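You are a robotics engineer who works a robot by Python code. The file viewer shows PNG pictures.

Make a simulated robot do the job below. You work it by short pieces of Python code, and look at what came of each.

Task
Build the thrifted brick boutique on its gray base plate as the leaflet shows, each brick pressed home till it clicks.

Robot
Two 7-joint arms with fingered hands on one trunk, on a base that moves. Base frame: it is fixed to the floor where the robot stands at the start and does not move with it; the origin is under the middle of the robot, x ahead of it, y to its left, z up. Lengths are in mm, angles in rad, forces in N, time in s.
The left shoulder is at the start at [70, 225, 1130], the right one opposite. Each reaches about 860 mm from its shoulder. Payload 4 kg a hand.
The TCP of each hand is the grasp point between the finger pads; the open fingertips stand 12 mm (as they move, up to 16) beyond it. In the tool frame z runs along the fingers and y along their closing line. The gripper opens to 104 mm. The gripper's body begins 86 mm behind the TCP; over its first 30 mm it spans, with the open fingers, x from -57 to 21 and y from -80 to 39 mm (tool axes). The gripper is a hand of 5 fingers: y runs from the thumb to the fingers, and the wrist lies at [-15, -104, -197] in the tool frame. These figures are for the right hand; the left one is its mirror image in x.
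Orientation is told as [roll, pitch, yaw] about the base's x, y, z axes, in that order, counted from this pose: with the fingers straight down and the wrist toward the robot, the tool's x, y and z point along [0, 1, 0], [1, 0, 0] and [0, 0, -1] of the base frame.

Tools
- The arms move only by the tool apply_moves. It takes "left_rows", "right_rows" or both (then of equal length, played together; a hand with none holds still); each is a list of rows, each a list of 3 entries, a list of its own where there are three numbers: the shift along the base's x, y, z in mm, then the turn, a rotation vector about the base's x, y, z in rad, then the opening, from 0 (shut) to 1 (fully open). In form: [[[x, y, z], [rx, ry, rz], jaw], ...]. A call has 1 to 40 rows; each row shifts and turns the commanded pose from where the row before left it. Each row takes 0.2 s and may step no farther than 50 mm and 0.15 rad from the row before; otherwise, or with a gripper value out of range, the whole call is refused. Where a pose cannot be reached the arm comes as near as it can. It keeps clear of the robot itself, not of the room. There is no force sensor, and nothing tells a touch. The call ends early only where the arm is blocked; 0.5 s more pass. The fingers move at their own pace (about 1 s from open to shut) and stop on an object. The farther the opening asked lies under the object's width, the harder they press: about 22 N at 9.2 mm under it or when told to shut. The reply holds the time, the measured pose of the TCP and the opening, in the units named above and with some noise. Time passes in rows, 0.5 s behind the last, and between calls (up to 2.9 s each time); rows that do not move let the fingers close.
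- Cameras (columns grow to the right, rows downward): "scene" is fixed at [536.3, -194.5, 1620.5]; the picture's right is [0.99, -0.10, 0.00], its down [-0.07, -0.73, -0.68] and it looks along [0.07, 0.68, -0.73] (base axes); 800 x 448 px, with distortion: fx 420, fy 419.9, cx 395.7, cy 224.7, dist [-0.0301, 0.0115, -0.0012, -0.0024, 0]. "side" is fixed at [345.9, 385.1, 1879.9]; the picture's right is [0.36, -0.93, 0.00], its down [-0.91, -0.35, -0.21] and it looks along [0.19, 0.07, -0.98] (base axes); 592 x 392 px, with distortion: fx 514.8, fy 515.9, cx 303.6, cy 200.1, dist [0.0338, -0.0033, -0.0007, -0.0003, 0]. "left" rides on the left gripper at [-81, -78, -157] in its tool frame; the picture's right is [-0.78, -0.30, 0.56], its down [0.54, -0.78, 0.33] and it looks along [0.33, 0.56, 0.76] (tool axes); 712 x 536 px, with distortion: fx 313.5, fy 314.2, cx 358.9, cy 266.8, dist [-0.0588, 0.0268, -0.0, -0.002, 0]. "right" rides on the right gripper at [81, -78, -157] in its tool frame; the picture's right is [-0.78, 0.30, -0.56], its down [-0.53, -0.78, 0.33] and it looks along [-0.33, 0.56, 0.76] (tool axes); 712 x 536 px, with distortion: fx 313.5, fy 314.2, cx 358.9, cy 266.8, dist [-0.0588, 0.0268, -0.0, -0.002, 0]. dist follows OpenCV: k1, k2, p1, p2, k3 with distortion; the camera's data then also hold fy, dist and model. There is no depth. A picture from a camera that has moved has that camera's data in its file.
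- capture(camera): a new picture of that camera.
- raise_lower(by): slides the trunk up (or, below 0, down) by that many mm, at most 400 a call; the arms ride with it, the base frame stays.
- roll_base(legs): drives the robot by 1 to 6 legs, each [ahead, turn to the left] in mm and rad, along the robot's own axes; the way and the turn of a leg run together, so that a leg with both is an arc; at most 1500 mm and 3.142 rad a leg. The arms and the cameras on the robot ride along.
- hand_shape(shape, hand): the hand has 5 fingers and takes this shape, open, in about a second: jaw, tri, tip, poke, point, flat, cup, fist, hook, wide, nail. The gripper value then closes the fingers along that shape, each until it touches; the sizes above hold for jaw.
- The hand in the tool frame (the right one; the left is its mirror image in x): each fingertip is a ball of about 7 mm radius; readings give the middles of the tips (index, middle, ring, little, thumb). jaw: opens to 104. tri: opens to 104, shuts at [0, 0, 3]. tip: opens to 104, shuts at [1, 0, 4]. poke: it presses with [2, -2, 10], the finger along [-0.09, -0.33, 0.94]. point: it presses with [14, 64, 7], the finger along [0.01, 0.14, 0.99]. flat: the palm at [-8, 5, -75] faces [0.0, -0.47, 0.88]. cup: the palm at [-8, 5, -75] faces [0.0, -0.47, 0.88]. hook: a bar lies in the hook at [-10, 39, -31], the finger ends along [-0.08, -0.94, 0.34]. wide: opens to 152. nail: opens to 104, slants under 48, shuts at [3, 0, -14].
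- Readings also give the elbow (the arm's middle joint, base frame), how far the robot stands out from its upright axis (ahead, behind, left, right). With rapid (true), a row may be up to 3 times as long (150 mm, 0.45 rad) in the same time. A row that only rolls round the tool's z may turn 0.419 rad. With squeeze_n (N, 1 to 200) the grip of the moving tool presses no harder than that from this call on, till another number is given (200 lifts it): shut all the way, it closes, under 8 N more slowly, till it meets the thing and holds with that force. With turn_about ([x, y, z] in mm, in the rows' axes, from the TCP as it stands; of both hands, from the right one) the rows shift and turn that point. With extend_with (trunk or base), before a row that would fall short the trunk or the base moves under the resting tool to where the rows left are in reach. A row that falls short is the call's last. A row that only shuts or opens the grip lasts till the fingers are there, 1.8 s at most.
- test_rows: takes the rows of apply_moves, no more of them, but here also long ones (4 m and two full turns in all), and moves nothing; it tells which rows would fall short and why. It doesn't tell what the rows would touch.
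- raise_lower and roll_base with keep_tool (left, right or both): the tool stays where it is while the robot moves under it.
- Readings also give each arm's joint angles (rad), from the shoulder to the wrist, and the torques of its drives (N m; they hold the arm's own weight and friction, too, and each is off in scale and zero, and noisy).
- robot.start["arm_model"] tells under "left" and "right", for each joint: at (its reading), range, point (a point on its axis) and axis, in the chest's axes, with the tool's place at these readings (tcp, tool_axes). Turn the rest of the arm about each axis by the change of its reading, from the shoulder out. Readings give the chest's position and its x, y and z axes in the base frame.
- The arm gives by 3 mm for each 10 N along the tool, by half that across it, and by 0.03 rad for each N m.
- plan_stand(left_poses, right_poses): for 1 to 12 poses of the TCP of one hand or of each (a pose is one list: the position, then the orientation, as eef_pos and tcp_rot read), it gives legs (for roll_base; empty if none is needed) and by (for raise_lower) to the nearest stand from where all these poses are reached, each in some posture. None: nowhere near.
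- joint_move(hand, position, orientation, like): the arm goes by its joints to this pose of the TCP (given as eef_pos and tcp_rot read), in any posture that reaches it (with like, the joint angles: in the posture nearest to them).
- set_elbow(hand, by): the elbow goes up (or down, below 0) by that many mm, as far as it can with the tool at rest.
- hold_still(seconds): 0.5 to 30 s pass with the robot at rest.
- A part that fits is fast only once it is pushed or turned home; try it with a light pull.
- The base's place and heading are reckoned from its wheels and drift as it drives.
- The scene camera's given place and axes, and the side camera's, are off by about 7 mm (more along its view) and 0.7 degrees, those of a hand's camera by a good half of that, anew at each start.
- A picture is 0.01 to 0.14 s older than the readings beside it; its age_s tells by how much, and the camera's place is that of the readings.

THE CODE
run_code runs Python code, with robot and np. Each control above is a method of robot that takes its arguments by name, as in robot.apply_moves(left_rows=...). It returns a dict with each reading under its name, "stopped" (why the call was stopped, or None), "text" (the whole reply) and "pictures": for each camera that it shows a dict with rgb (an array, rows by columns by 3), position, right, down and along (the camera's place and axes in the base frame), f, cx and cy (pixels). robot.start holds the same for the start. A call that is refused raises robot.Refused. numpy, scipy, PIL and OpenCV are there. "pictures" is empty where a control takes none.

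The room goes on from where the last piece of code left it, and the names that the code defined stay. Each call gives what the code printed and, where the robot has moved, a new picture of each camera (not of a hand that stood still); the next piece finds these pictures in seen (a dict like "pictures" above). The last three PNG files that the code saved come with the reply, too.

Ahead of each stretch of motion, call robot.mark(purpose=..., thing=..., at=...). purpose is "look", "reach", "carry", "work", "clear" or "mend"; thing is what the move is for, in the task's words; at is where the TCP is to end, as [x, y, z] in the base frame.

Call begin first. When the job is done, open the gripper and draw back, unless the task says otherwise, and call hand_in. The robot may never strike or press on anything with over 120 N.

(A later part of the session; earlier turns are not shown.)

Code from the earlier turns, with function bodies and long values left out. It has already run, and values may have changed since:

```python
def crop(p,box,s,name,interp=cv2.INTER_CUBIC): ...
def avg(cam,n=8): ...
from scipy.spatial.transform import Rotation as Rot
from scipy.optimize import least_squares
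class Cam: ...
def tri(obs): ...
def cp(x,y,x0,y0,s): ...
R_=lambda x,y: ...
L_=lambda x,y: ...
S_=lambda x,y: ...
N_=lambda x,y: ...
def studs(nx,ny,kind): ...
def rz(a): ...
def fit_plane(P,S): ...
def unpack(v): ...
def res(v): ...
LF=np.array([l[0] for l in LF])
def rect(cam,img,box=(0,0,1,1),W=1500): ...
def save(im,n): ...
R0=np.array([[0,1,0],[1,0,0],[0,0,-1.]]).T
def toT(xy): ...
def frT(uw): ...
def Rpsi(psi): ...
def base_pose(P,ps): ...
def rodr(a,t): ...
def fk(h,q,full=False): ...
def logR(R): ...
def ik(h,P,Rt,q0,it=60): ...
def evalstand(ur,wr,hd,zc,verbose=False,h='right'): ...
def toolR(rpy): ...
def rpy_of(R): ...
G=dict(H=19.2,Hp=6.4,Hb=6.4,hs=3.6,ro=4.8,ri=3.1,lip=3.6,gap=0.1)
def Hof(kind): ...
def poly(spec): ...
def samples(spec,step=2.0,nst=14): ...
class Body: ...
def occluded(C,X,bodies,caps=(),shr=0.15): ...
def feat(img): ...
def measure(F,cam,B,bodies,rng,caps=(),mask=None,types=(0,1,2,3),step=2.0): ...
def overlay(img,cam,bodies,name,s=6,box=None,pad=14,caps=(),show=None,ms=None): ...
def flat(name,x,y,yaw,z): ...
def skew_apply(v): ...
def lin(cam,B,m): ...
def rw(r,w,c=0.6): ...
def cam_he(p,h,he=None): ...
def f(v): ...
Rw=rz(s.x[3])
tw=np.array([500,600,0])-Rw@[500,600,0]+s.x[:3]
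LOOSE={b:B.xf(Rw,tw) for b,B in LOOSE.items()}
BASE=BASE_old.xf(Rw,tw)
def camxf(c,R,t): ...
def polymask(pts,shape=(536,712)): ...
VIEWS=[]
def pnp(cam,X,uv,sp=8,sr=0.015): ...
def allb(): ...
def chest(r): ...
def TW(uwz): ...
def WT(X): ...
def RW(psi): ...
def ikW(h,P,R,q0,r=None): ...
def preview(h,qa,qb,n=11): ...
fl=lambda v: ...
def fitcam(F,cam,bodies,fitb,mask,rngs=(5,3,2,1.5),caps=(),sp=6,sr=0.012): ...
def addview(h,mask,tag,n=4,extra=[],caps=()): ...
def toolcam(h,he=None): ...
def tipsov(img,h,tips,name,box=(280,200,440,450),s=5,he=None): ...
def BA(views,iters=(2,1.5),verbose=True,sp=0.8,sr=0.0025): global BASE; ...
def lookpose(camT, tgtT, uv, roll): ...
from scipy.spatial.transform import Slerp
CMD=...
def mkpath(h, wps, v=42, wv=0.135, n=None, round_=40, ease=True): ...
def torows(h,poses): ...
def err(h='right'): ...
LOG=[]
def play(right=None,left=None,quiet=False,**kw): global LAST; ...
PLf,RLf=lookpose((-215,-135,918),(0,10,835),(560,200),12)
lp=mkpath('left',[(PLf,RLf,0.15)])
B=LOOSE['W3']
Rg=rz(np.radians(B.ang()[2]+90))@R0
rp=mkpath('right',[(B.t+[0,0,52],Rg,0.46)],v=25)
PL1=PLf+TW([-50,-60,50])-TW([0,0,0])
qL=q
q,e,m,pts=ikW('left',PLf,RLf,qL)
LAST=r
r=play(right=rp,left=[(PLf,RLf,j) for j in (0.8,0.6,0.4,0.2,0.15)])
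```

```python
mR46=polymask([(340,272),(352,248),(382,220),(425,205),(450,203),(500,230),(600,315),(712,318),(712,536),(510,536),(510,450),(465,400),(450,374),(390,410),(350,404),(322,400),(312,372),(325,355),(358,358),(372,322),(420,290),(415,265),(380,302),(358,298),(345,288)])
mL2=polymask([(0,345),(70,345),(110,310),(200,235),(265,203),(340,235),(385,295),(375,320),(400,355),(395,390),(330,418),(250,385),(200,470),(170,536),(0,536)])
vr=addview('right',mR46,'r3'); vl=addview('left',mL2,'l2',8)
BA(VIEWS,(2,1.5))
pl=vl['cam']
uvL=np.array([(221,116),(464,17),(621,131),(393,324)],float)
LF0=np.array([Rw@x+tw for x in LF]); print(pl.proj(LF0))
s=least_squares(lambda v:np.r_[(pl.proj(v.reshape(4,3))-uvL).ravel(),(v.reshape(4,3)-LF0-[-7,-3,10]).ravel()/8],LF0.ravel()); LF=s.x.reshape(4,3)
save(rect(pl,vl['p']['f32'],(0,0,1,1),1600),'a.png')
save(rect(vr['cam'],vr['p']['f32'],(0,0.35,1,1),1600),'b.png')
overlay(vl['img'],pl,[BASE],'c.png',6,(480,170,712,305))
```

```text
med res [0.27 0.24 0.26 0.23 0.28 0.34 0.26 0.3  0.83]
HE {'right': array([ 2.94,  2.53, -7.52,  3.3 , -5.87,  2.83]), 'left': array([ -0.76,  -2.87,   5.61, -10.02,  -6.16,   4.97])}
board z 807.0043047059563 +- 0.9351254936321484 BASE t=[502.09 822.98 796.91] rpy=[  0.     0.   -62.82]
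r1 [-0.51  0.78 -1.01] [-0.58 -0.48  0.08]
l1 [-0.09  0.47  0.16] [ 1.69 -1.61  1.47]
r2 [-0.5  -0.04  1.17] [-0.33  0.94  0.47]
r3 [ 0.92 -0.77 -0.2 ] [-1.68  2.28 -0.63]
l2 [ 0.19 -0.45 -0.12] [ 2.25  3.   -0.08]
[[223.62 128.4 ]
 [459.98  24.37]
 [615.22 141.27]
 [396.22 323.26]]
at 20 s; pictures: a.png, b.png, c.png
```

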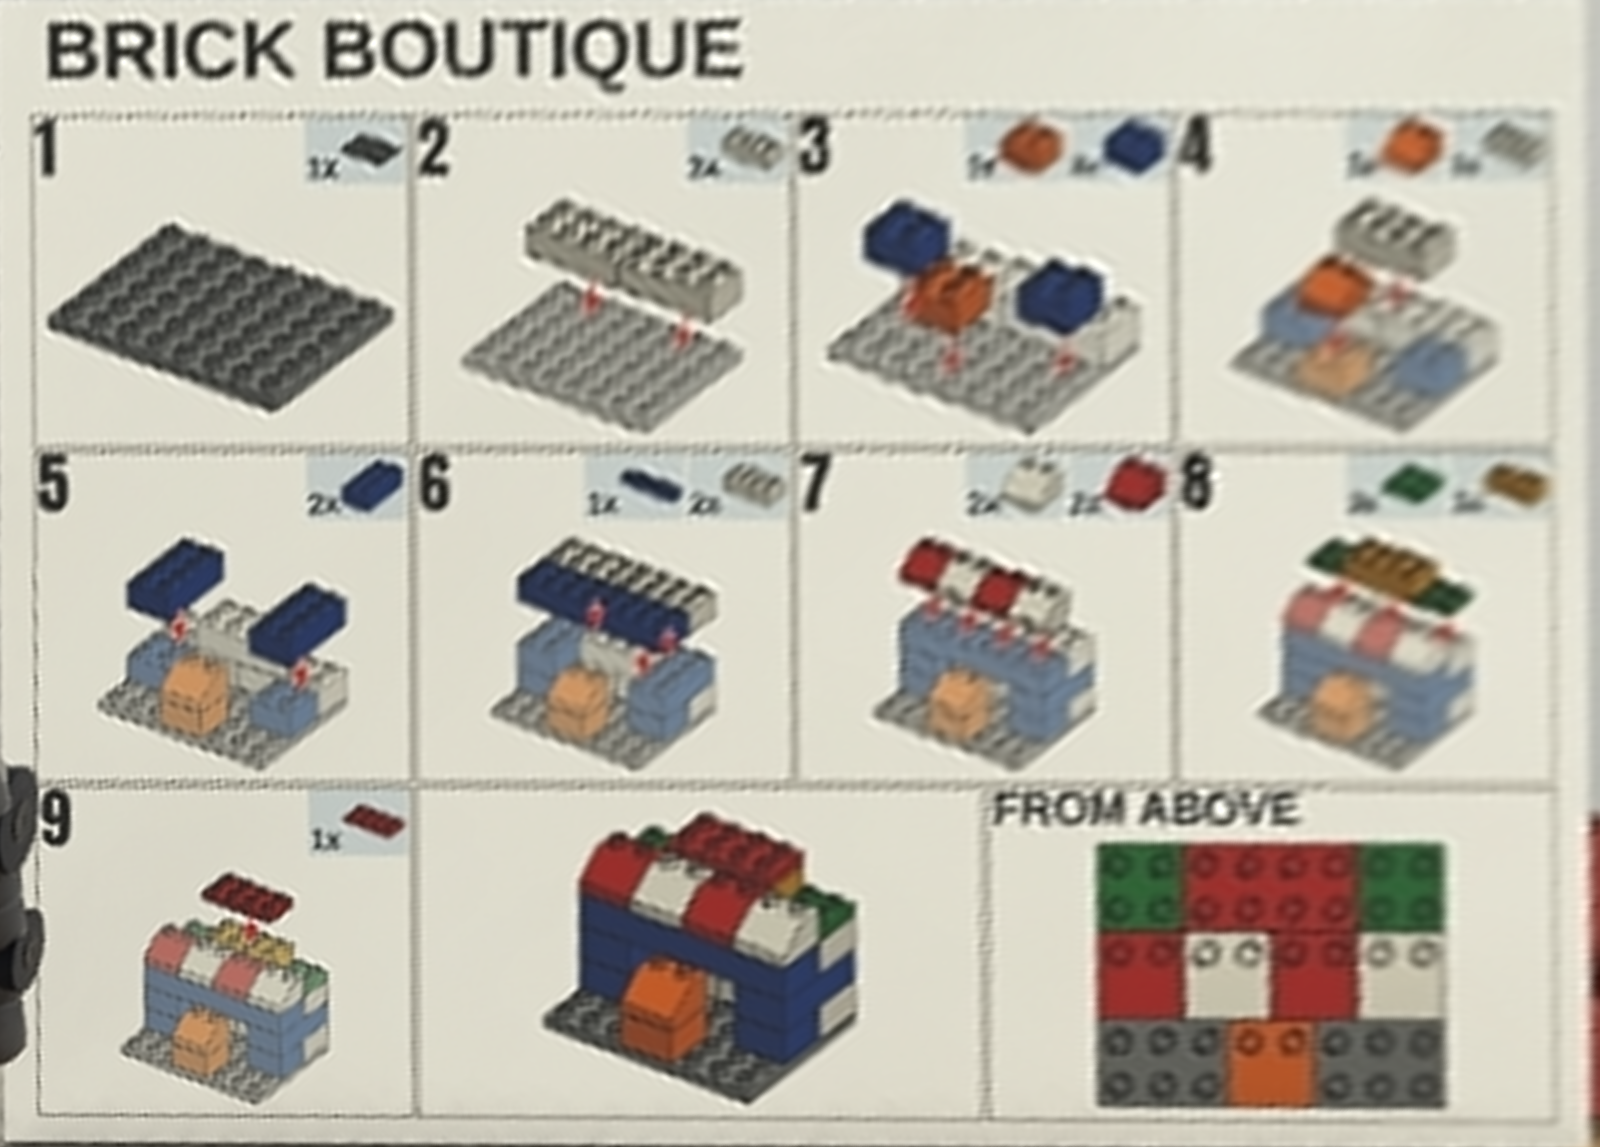

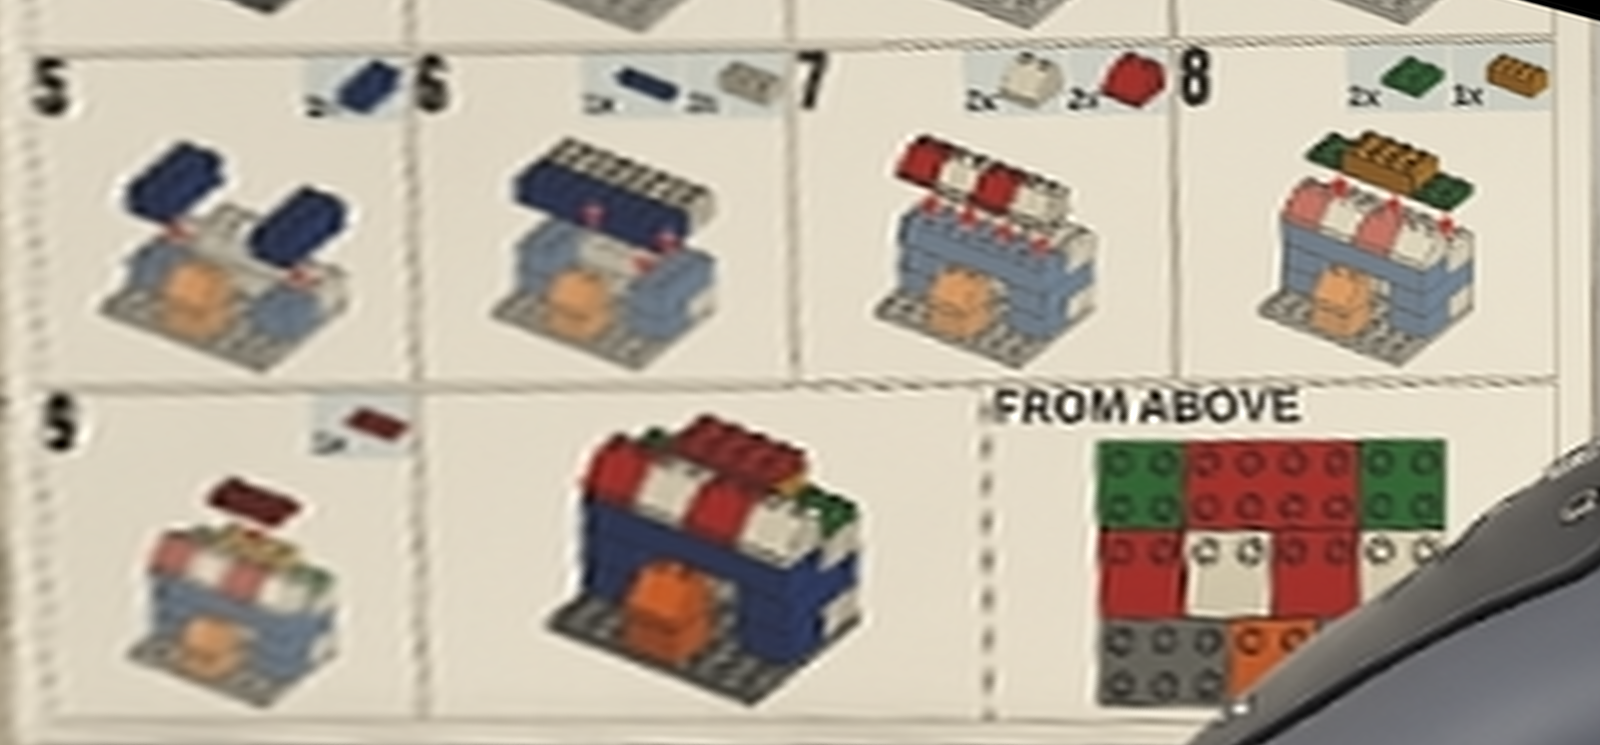

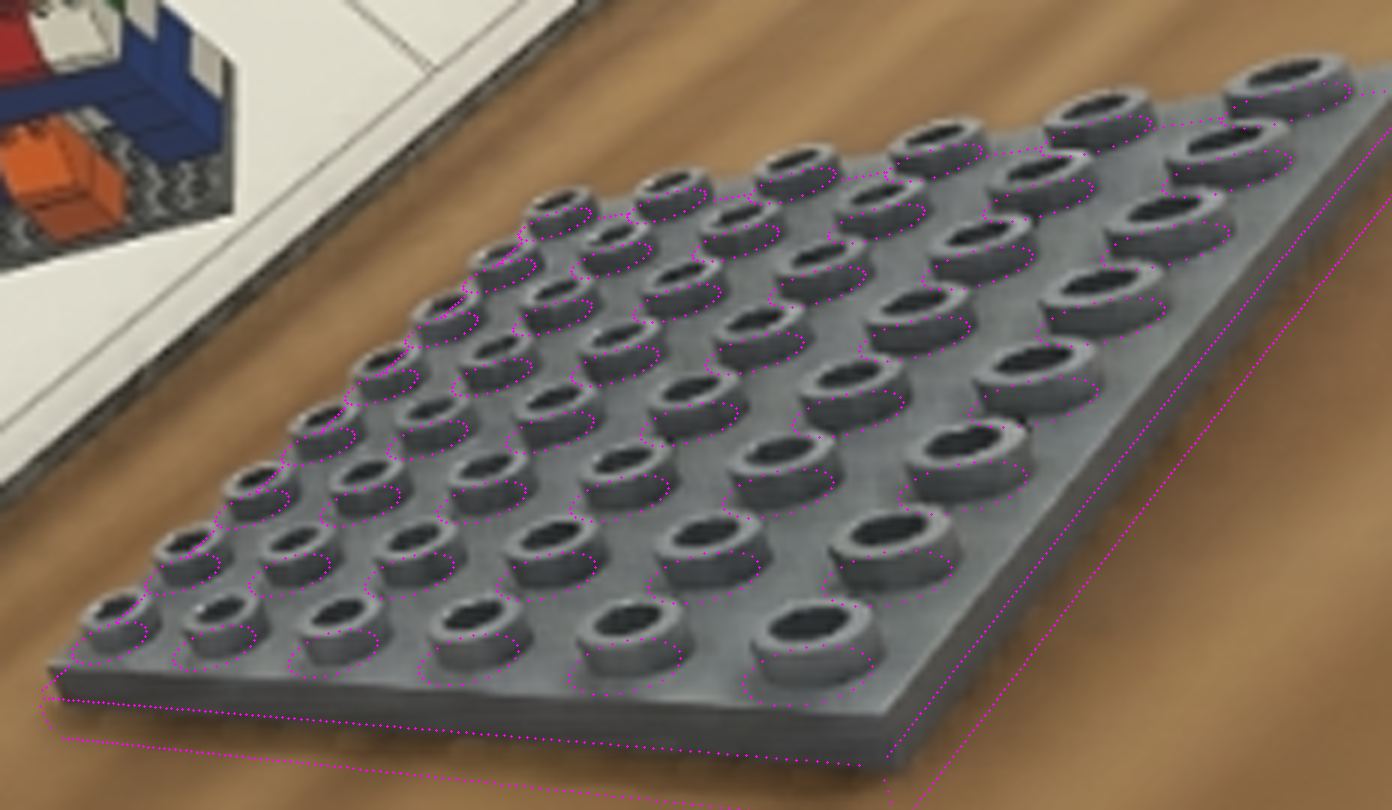

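```python
pk=[((-56,-40),(812,622)),((-56,40),(117,610)),((56,40),(558,203)),((56,-40),(1287,72)),((-8,-40),(1035,358)),((-56,-8),(474,614)),((56,-8),(938,136))]
vl['cam']=pnp(vl['cam'],[BASE.w([x,y,10]) for (x,y),_ in pk],[cp(*u,480,170,6) for _,u in pk],15,0.03)
vl['cam']=fitcam(vl['F'],vl['cam'],[BASE],[BASE],mL2,(1.5,1.5),sp=20,sr=.05); del vl['m']
def fitG(views,keys,rng=1.5):
    # refine geometry constants with free per-view cameras
    ms=[]
    for v,bl in views:
        for B in bl:
            m=measure(v['F'],v['cam'],B,list(allb().values()),rng,(),v['mask'],step=1.0)
            if m is not None and len(m['w']): ms.append((v,B,m))
    G0=dict(G); rows=[];rr=[];ww=[]; nv=len(views); vi={id(v):i for i,(v,_) in enumerate(views)}
    for v,B,m in ms:
        X=m['X']; H=Hof(B.spec[2]); S=studs(*B.spec); rad=X[:,:2]-S[np.linalg.norm(X[:,None,:2]-S[None],axis=2).argmin(1)]; rad/=np.linalg.norm(rad,axis=1,keepdims=True)
        r,Jb,Jc=lin(v['cam'],B,m); g=Jb[:,:3]@B.R; ty=m['ty']; st_=(ty==1)|(ty==2); top=X[:,2]>=H-1e-6
        a=8*B.spec[0]-G['gap']; b=8*B.spec[1]-G['gap']
        d={'hs':g[:,2]*st_,'ri':np.sum(g[:,:2]*rad,1)*(ty==1),'ro':np.sum(g[:,:2]*rad,1)*(ty==2),
           'H':g[:,2]*top*(B.spec[2] in 'bs' and B.spec[2]!='base'),'Hp':g[:,2]*top*(B.spec[2]=='p'),'Hb':g[:,2]*top*(B.spec[2]=='base'),
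           'lip':g[:,2]*(np.abs(X[:,2]-G['lip'])<1e-6)*(B.spec[2]=='s'),'gap':-(g[:,0]*np.sign(X[:,0])*(np.abs(np.abs(X[:,0])-a)<1e-6)+g[:,1]*np.sign(X[:,1])*(np.abs(np.abs(X[:,1])-b)<1e-6))}
        J=np.zeros((len(r),len(keys)+6*nv)); J[:,:len(keys)]=np.stack([d[k] for k in keys],1); i=len(keys)+6*vi[id(v)]; J[:,i:i+6]=Jc
        rows.append(J); rr.append(r); ww.append(m['w'])
    J=np.vstack(rows); r=np.concatenate(rr); w0=np.concatenate(ww); x=np.zeros(J.shape[1])
    for it in range(6):
        w=rw(r+J@x,w0,0.4); x=np.linalg.lstsq(J*w[:,None],-r*w,rcond=None)[0]
    return {k:round(G[k]+x[i],2) for i,k in enumerate(keys)}
print(fitG([(vl,[BASE])],['hs','ri','ro','Hb','gap']))
print(fitG([(vr,[LOOSE[b] for b in ('W3','O2','Y','RP','Ga','B4a','OS')]),(VIEWS[6],[LOOSE[b] for b in ('W3','O2','Y','RP','Ga','B4a','OS','RSa')]),(VIEWS[0],list(LOOSE.values())),(VIEWS[1],list(LOOSE.values()))],['hs','ri','ro','H','Hp','lip','gap'],2))
overlay(vl['img'],vl['cam'],[BASE],'c.png',6,(480,170,712,305))
overlay(vr['img'],vr['cam'],list(LOOSE.values()),'b.png',5,(180,185,450,480))
```

```text
{'hs': np.float64(4.16), 'ri': np.float64(2.69), 'ro': np.float64(4.62), 'Hb': np.float64(6.02), 'gap': np.float64(0.16)}
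{'hs': np.float64(4.54), 'ri': np.float64(2.76), 'ro': np.float64(4.75), 'H': np.float64(18.66), 'Hp': np.float64(5.78), 'lip': np.float64(6.39), 'gap': np.float64(0.12)}
at 20 s; pictures: c.png, b.png
```

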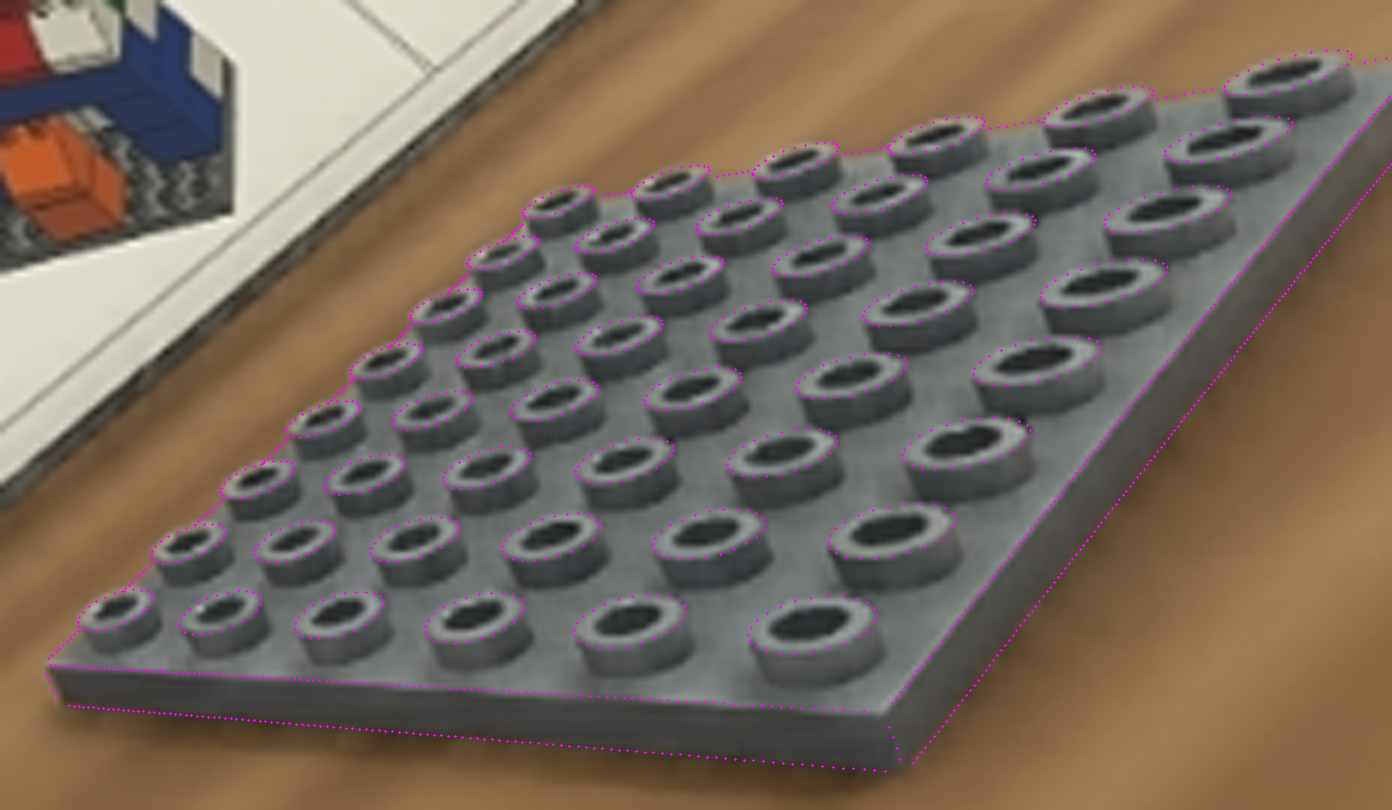

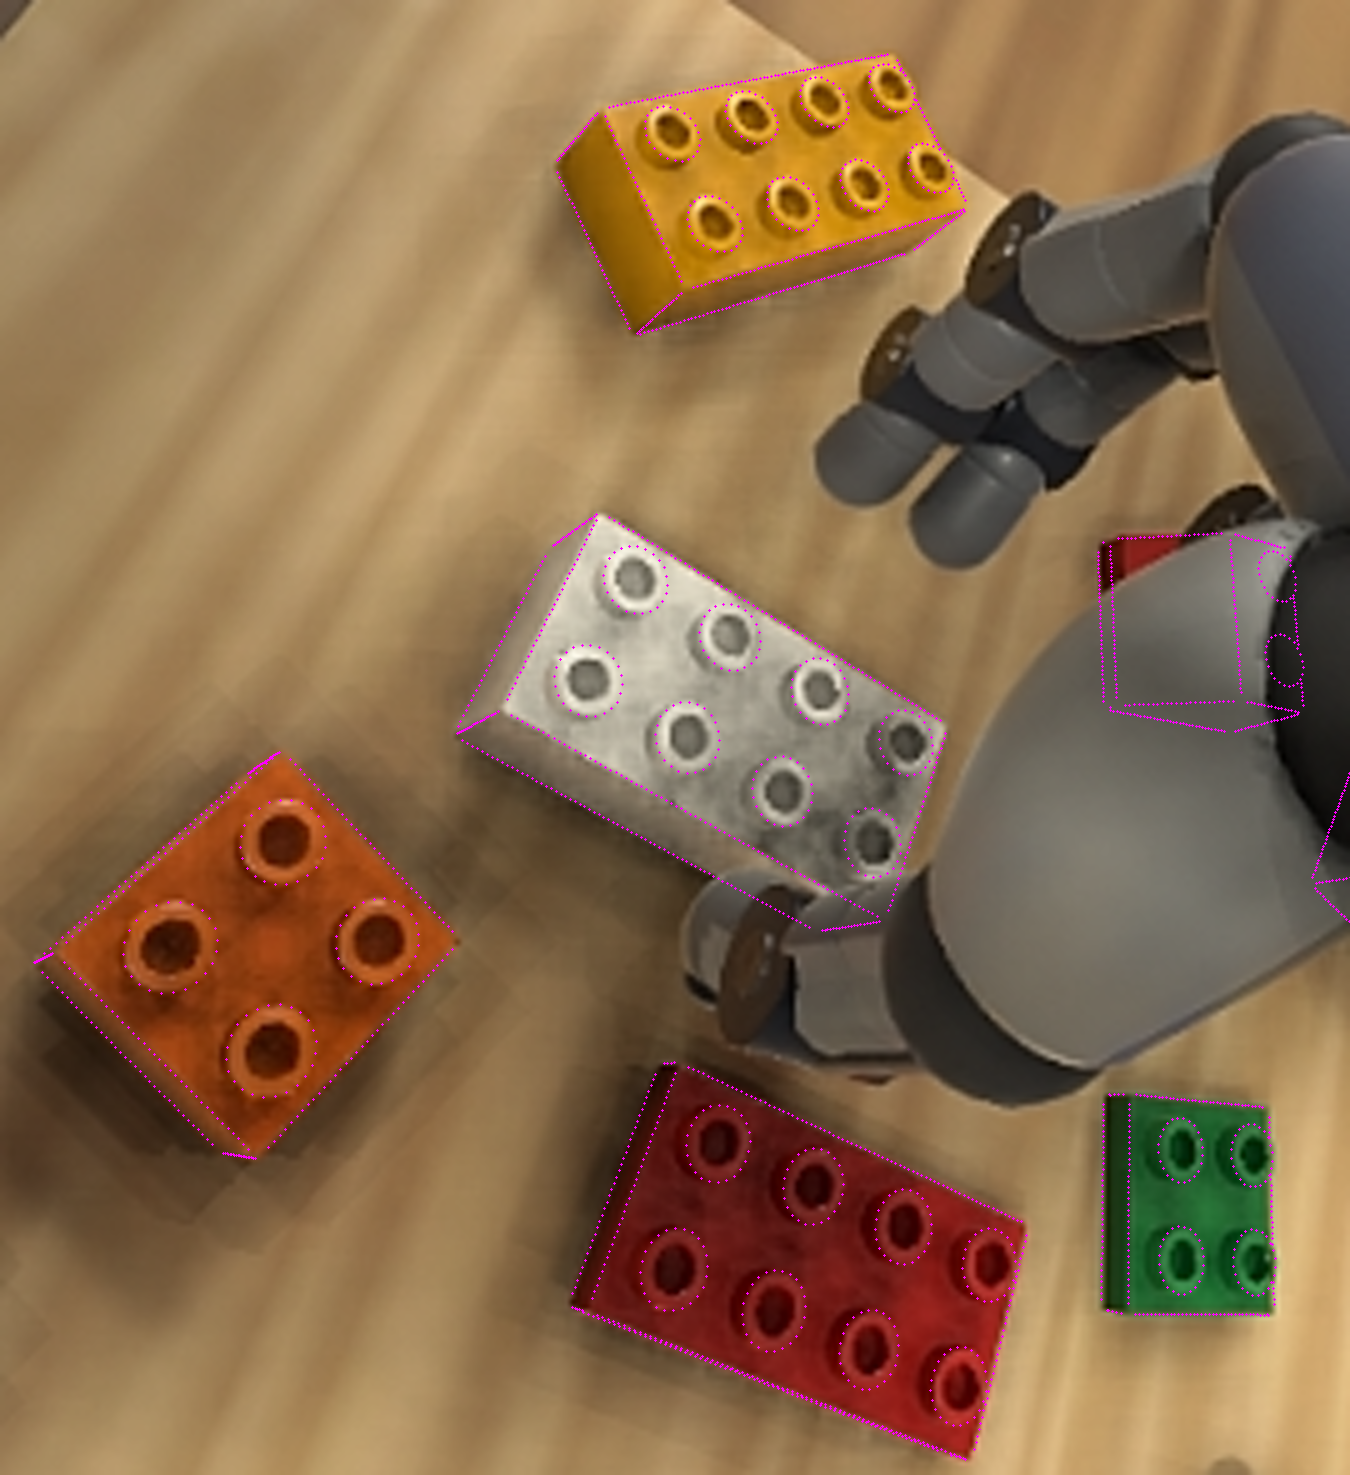

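```python
G.update(hs=4.5,ri=2.75,ro=4.7,lip=6.2,gap=0.12)
for v in VIEWS: v.pop('m',None); v['frozen']=False
BA(VIEWS,(1.5,1.5))
print(fitG([(vl,[BASE])],['hs','ri','ro','Hb','gap']))
print(fitG([(vr,[LOOSE[b] for b in ('W3','O2','Y','RP','Ga','B4a','OS')]),(VIEWS[6],[LOOSE[b] for b in ('W3','O2','Y','RP','Ga','B4a','OS','RSa')]),(VIEWS[0],list(LOOSE.values())),(VIEWS[1],list(LOOSE.values()))],['hs','ri','ro','H','Hp','lip','gap'],1.5))
for v in VIEWS: v['frozen']=True
def toolfromcam(cam,h='right'):
    c=toolcam(h); R=cam.R.T@c.R; return cam.C-R@c.C,R
Pt,Rt=toolfromcam(vr['cam']); print('vision tool - cmd',Pt-CMD['right'][0],logR(Rt@CMD['right'][1].T)*1e3, 'reading-cmd',err())
print(LOOSE['W3'],CMD['right'][0])
```

```text
med res [0.23 0.19 0.25 0.22 0.23 0.25 0.2  0.23 0.24]
HE {'right': array([ 3.18,  2.61, -8.47,  4.3 , -6.69,  2.4 ]), 'left': array([-2.82,  0.84,  2.06, -7.92, -6.41,  2.01])}
board z 807.6905175898196 +- 0.9313511692990918 BASE t=[501.19 822.36 797.69] rpy=[  0.     0.   -62.79]
r1 [-0.38  0.5  -0.81] [-1.65 -0.09 -0.35]
l1 [0.39 0.55 0.02] [ 0.86 -0.51  1.4 ]
r2 [-0.47 -0.2   1.23] [0.23 1.19 0.81]
r3 [ 0.87 -0.84 -0.04] [-1.29  2.5  -0.46]
l2 [-0.4  -0.   -0.41] [1.45 1.29 0.14]
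{'hs': np.float64(4.18), 'ri': np.float64(2.67), 'ro': np.float64(4.62), 'Hb': np.float64(6.06), 'gap': np.float64(0.14)}
{'hs': np.float64(4.57), 'ri': np.float64(2.75), 'ro': np.float64(4.76), 'H': np.float64(18.71), 'Hp': np.float64(5.95), 'lip': np.float64(6.56), 'gap': np.float64(0.14)}
vision tool - cmd [ 0.5  -0.96 -0.67] [-1.57  2.46  2.79] reading-cmd (array([ 0.86, -0.84, -0.96]), array([-0.93, -0.37,  4.28]))
W3 t=[539.83 354.77 807.69] rpy=[ 0.    0.   21.83] [540.84 355.04 858.86]
at 20 s; pictures: none, as the robot has not moved
```

```python
ZB=LOOSE['W3'].t[2]
B=LOOSE['W3']; Rg=rz(np.radians(B.ang()[2]+90)-0.003)@R0
Pg=B.t+[0,0,17.0]-np.array([0.6,-0.8,-0.5])+Rg@[0,0.8,0]
rp=mkpath('right',[(Pg,Rg,0.46)],v=18)+[(Pg,Rg,0.2)]
r=play(right=rp); print(r['right_joint torques'])
```

```text
t 22.4 err [-0.74 -0.11  1.41] [ 0.    0.   -1.76] w 23.2 tips [[7.9, 17.1, 2.7], [-8.8, 18.3, 4.0], [-0.4, -17.4, 2.8]] q [ 0.78  1.6  -1.34  2.07  2.   -0.7  -1.22] chest z 1180.8
[4.27, 9.26, 5.22, 0.33, 0.05, -0.02, -0.07]
at 22 s; pictures: scene, right, left, side
```

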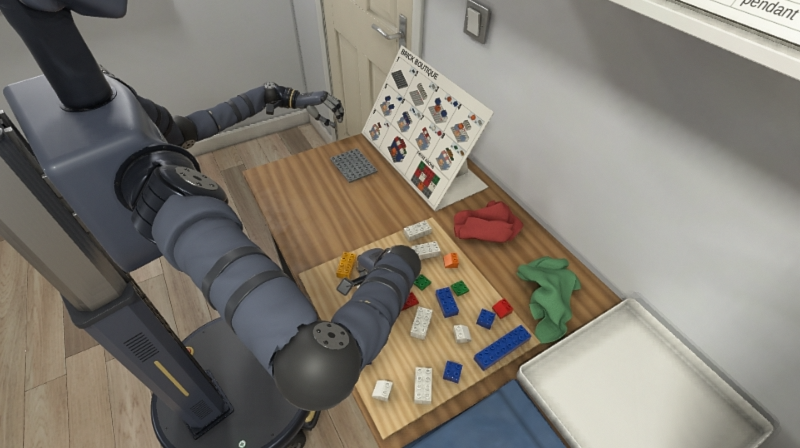

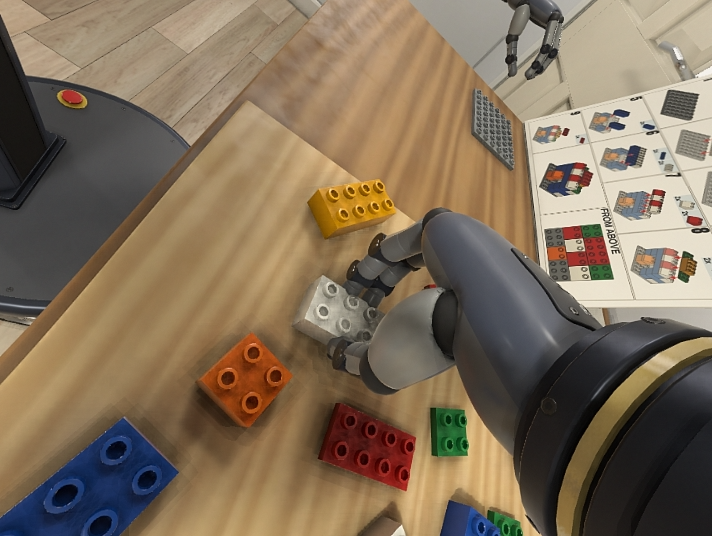

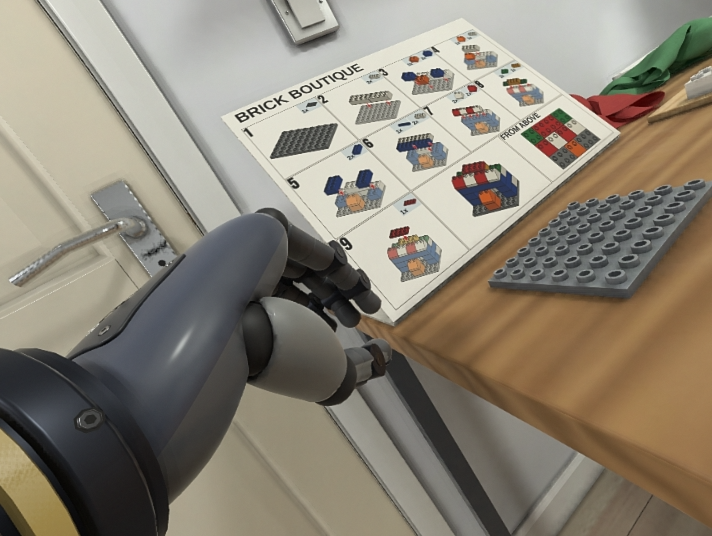

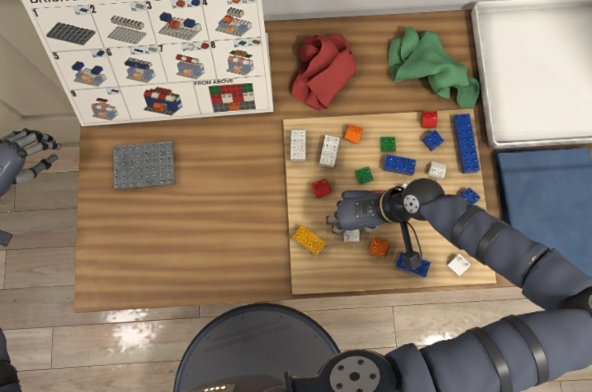

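```python
mR32=polymask([(344,275),(352,258),(372,235),(392,228),(425,205),(450,203),(500,230),(600,315),(712,318),(712,536),(510,536),(510,450),(465,400),(450,374),(390,398),(355,382),(332,372),(325,345),(340,335),(368,340),(378,318),(378,310),(345,295)])
p=avg('right',4); F=feat(p['f32']); bl=list(allb().values())
cam=fitcam(F,cam_he(p,'right'),bl,[b for b in bl if b.name!='W3'],mR32)
Pt,Rt=toolfromcam(cam); print('vision tool - cmd',Pt-CMD['right'][0],logR(Rt@CMD['right'][1].T)*1e3)
overlay(p['rgb'],cam,bl,'a.png',8,(280,225,420,400))
tipsov(p['rgb'],'right',LAST['right_fingertips'],'b.png',(280,225,420,400),8)
crop(avg('side',6),(310,185,400,255),12,'c.png')
```

```text
vision tool - cmd [-0.39 -0.3   0.71] [-0.49  2.93 -1.96]
at 22 s; pictures: a.png, b.png, c.png
```

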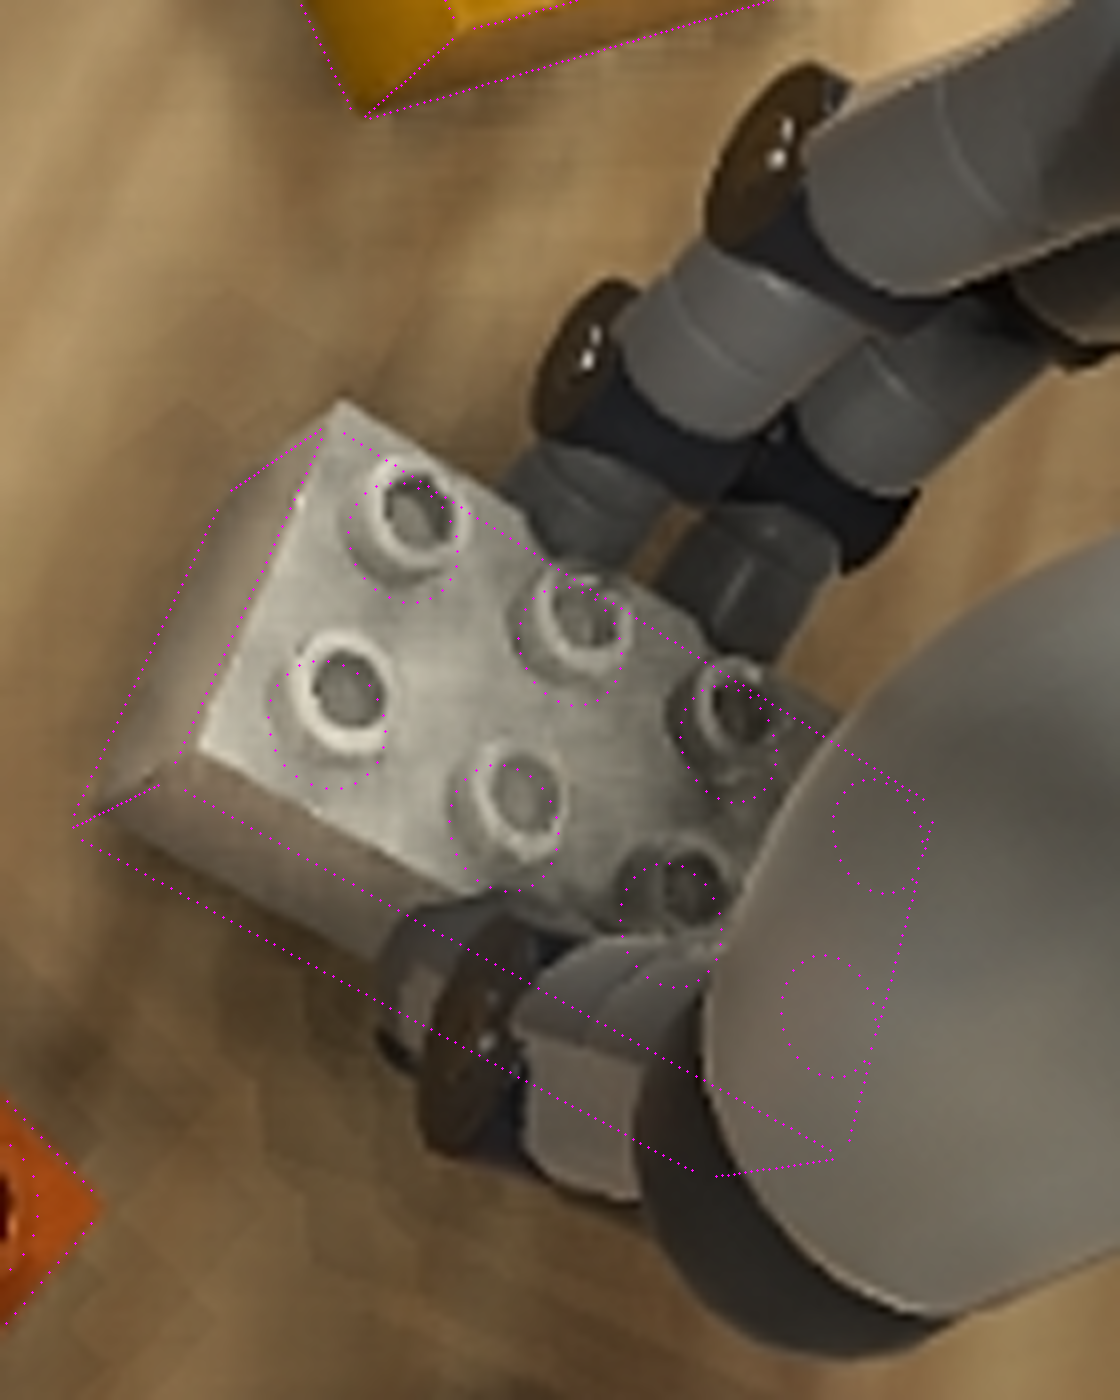

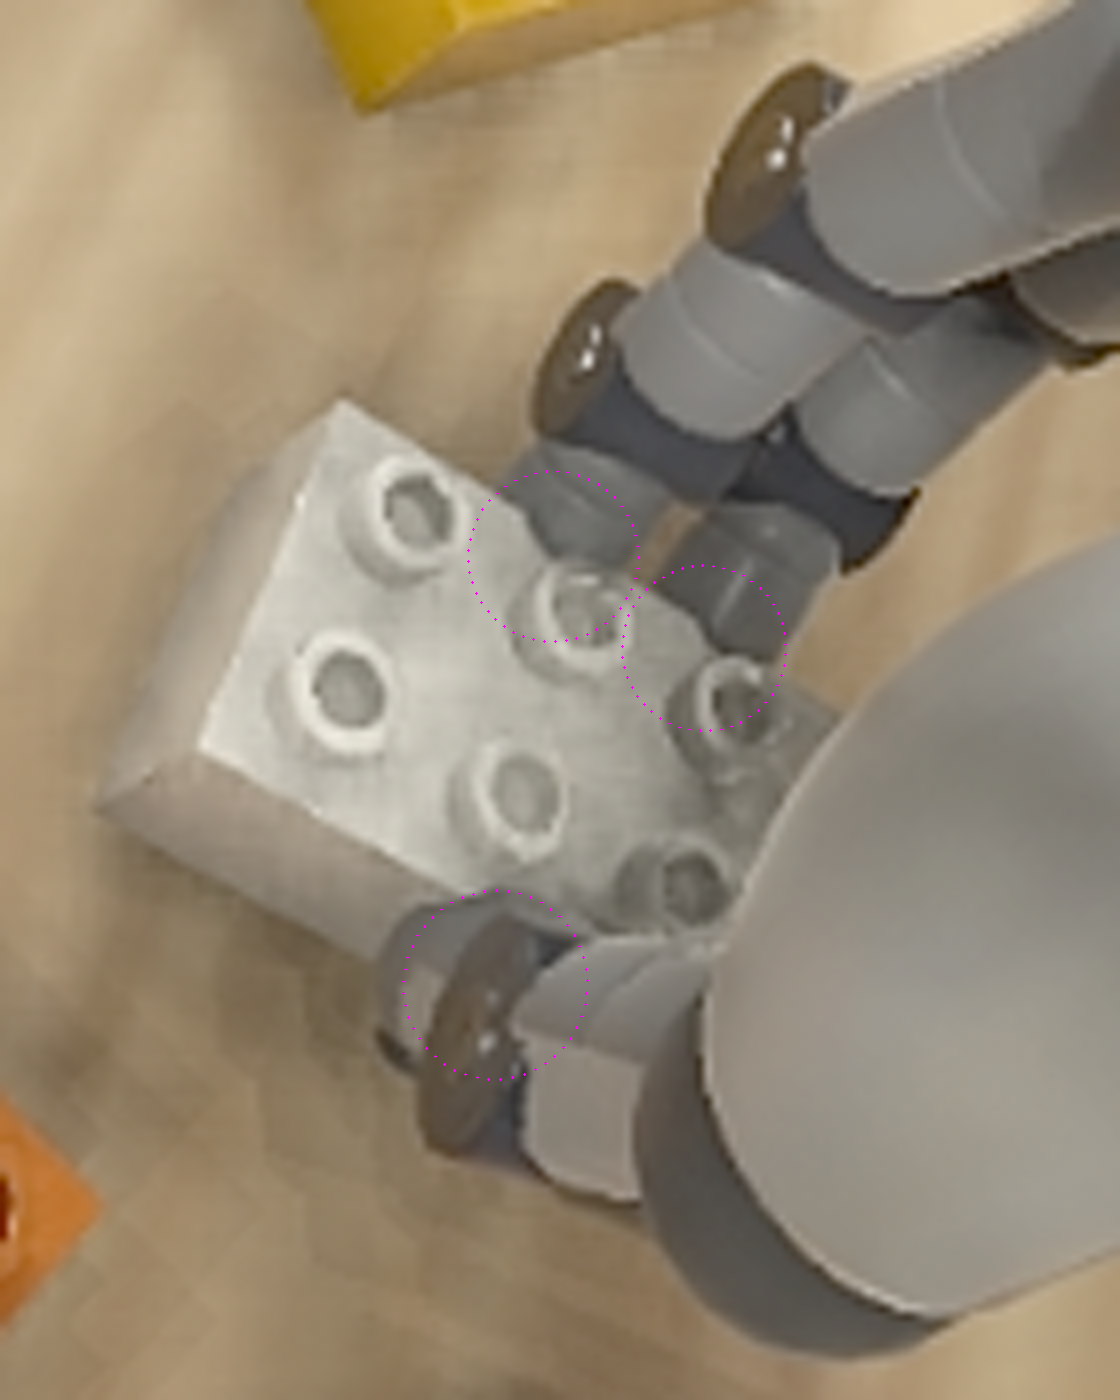

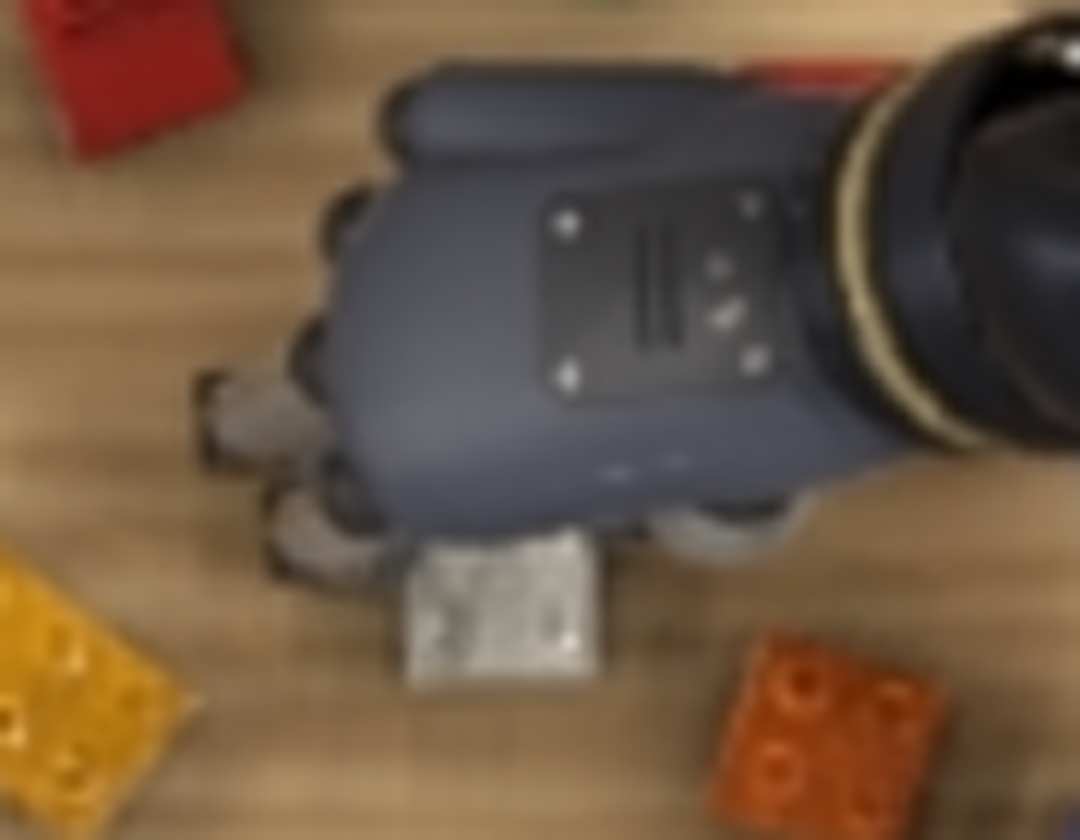

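```python
def fitbody(obs,B,others,rngs=(5,3,2,1.5,1.5),sp=(4,4,4),sr=(0.06,0.06,0.06),B0=None,verbose=False,types=(0,1,2,3)):
    # obs: list of (F,cam,mask,caps)
    B0=B0 or B
    for rng in rngs:
        ms=[(cam,measure(F,cam,B,others+[B],rng,caps,mask,types=types,step=1.2)) for F,cam,mask,caps in obs]
        for it in range(4):
            Wt=np.diag(1/np.r_[sp,sr]); e=np.r_[B.t-B0.t,logR(B.R@B0.R.T)]
            Hh=Wt@Wt; g=Wt@Wt@e; rr=[]
            for cam,m in ms:
                if m is None or len(m['w'])==0: rr.append((0,0)); continue
                r,Jb,Jc=lin(cam,B,m); w=rw(r,m['w'],max(0.5,rng/3)); J=Jb*w[:,None]; Hh=Hh+J.T@J; g=g+J.T@(r*w); rr.append((len(r),round(float(np.median(np.abs(r))),2)))
            d=-np.linalg.solve(Hh,g); B=B.moved(d[:3],d[3:])
    sd=np.sqrt(np.diag(np.linalg.inv(Hh))); B.q=rr; B.sd=np.r_[sd[:3],np.degrees(sd[3:])]
    if verbose: print(B,'fit',rr,'sd',B.sd)
    return B
oth=[b for b in bl if b.name!='W3']
Bh=fitbody([(F,cam,mR32,())],LOOSE['W3'].moved(Rt@[0,2,0],[0,0,0]),oth,verbose=True)
print(LOOSE['W3']); print('in tool',Bh.xf(Rt.T,-Rt.T@Pt))
Bh2=fitbody([(F,cam,mR32,())],LOOSE['W3'].moved(Rt@[0,2,0],[0,0,0]),oth,sp=(4,4,.01),sr=(1e-4,1e-4,.06),verbose=True)
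overlay(p['rgb'],cam,oth+[Bh],'a.png',8,(280,255,400,380))
overlay(p['rgb'],cam,oth+[Bh2],'b.png',8,(280,255,400,380))
```

```text
W3 t=[539.57 357.36 807.6 ] rpy=[-2.25 -0.42 22.3 ] fit [(264, 0.19)] sd [0.21 0.48 0.65 0.53 0.5  0.3 ]
W3 t=[539.83 354.77 807.69] rpy=[ 0.    0.   21.83]
in tool W3 t=[-1.49  0.86 18.3 ] rpy=[177.71   0.59 179.24]
W3 t=[539.09 358.01 807.69] rpy=[-0.   -0.   22.92] fit [(264, 0.41)] sd [0.08 0.12 0.01 0.01 0.01 0.28]
at 22 s; pictures: a.png, b.png
```

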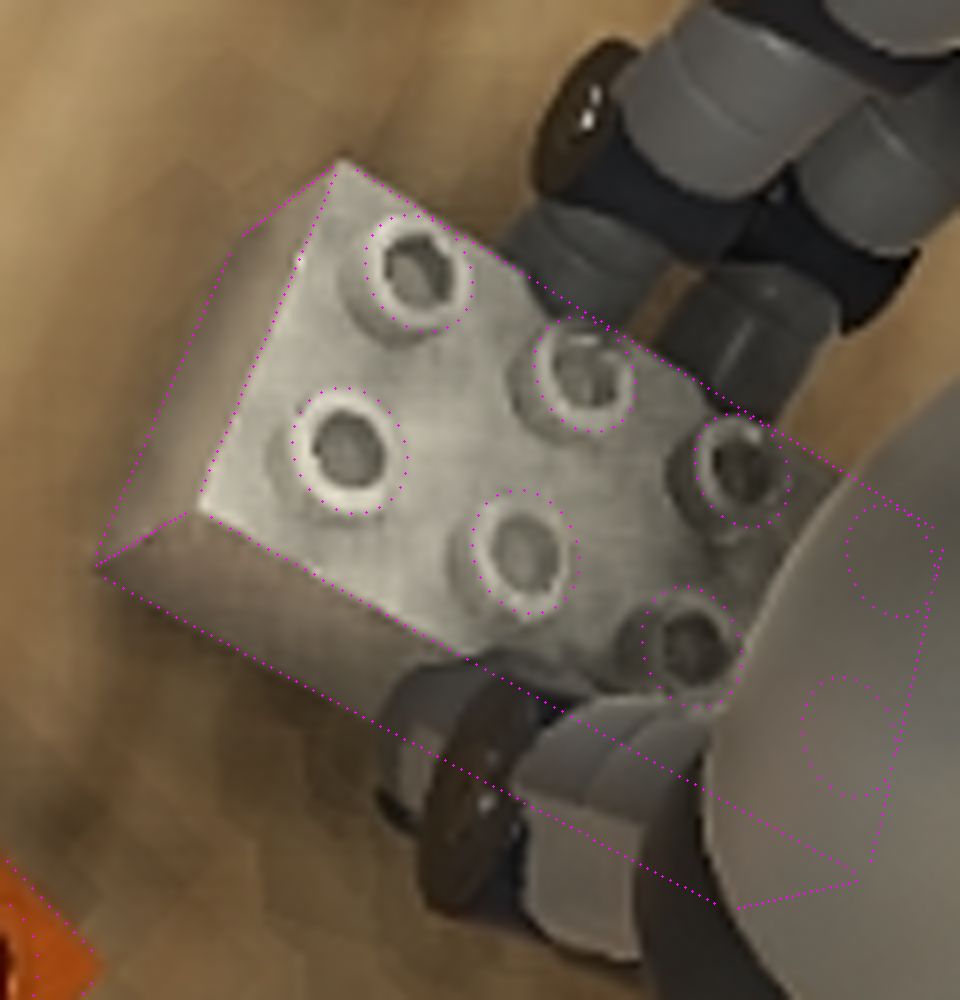

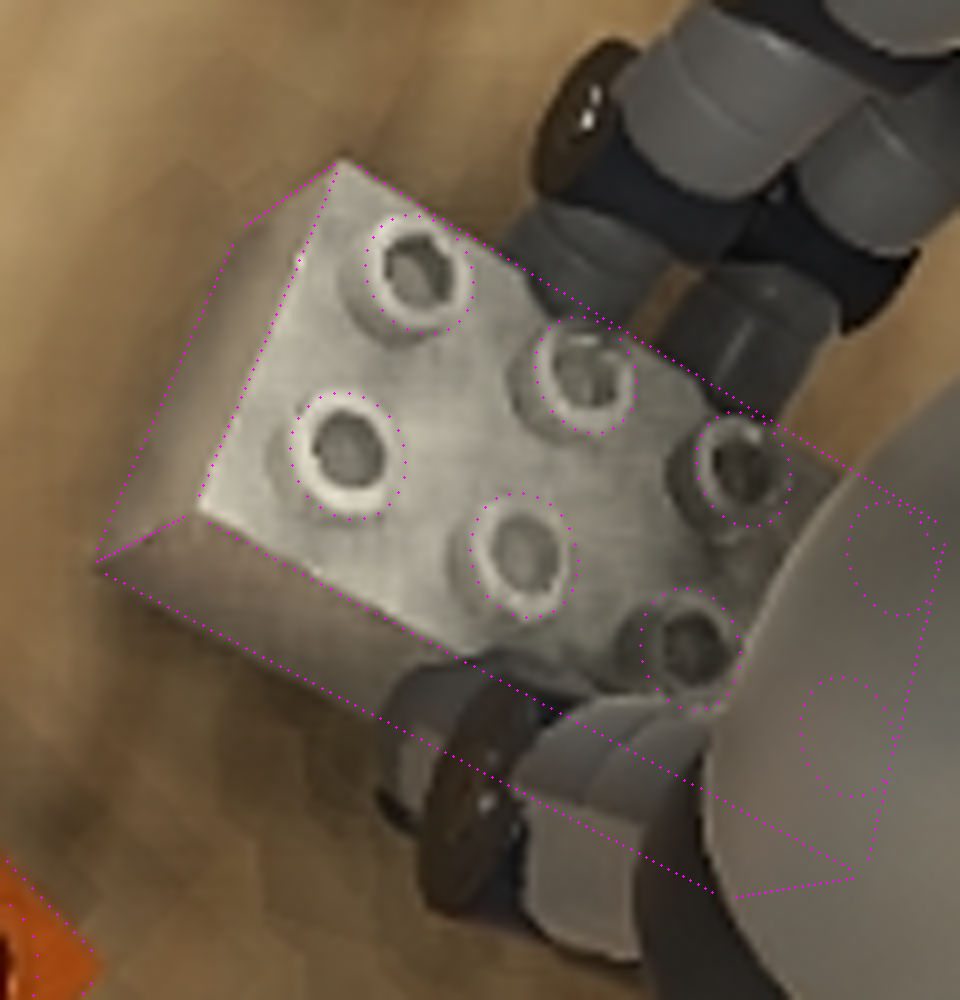

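```python
def target(name,u,w,layer,th=0):
    return Body(name,BASE.R@rz(np.radians(th)),BASE.w([u,w,G['Hb']+layer*G['H']]))
def toolfor(Bt,inh):
    R=Bt.R@inh.R.T; return Bt.t-R@inh.t,R
INH=Bh.xf(Rt.T,-Rt.T@Pt)
PLACED={}
TGT=target('W3',32,32,0)
Ph,Rh=toolfor(TGT.moved(np.array([0,0,11.]),[0,0,0]),INH); print(WT(Ph),rpy_of(Rh))
def carrypath(Ph,Rh,jaw,up=55,over=35,jaw0=None):
    P0,R0_,j0=CMD['right']; zt=max(P0[2]+up,Ph[2]+over)
    d=Ph-P0; d[2]=0; L=np.linalg.norm(d); d/=L
    sl=Slerp([0,1],Rot.from_matrix([R0_,Rh])); j0=j0 if jaw0 is None else jaw0
    wps=[(P0+[0,0,up*0.65],R0_,j0),(np.r_[(P0+d*min(40,L*.2))[:2],zt],sl(0.08).as_matrix(),j0+(jaw-j0)*.2),(np.r_[(Ph-d*min(35,L*.2))[:2],zt],sl(0.95).as_matrix(),jaw),(Ph+[0,0,over*0.6],Rh,jaw),(Ph,Rh,jaw)]
    return mkpath('right',wps,round_=25)
rp=carrypath(Ph,Rh,0.2); print(len(rp))
def check(rp):
    t=robot.test_rows(right_rows=torows('right',rp))['text']; ok='fall short' not in t
    if not ok: print(t)
    return ok
print(robot.test_rows(right_rows=torows('right',rp))['text'])
```

```text
[ 30.68  30.43 833.36] [ 0.01 -0.04  0.46]
15
every row is in reach
right fingertips at the last pose, as now bent (base frame): [[555.0, 825.0, 830.0], [563.0, 809.0, 831.0], [545.0, 783.0, 895.0], [551.0, 771.0, 900.0], [526.0, 801.0, 830.0]]
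at 22 s; pictures: scene, side
```

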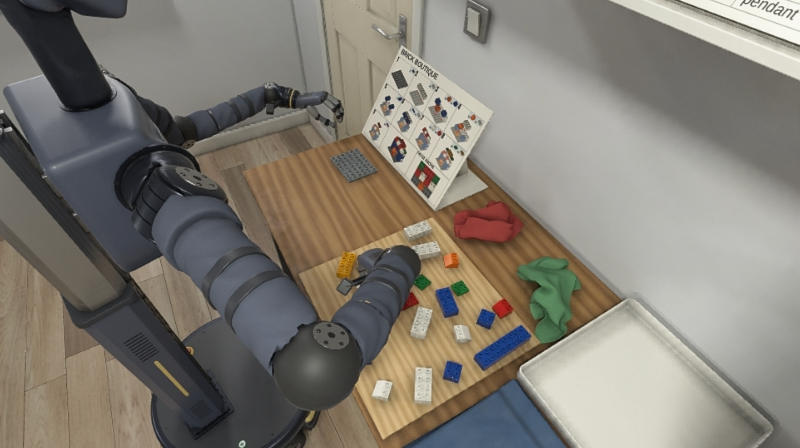

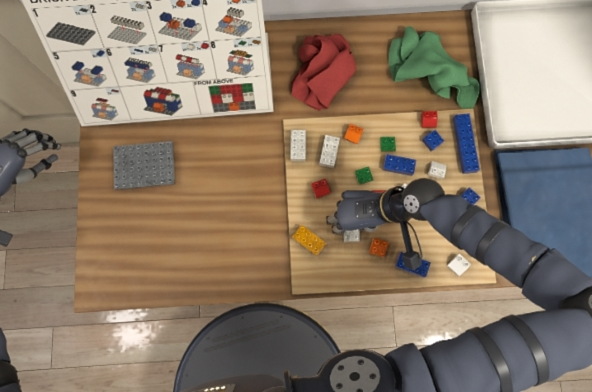

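```python
robot.mark(purpose='carry',thing='white 2x4 brick',at=fl(Ph-[0,0,11]))
LOOSE_ALL=dict(LOOSE); del LOOSE['W3']
r=play(right=rp); print(r['right_joint torques'])
```

```text
t 25.9 err [-0.48  1.11 -1.36] [-2.39 -1.36  0.35] w 22.1 tips [[8.0, 18.3, 3.5], [-9.1, 17.4, 3.6], [-0.6, -19.0, 2.6]] q [ 1.    0.1  -1.24  1.35  0.29 -1.48  1.32] chest z 1180.8
[16.95, -2.12, 5.94, 3.49, -0.84, 0.2, 0.0]
at 26 s; pictures: scene, right, side
```

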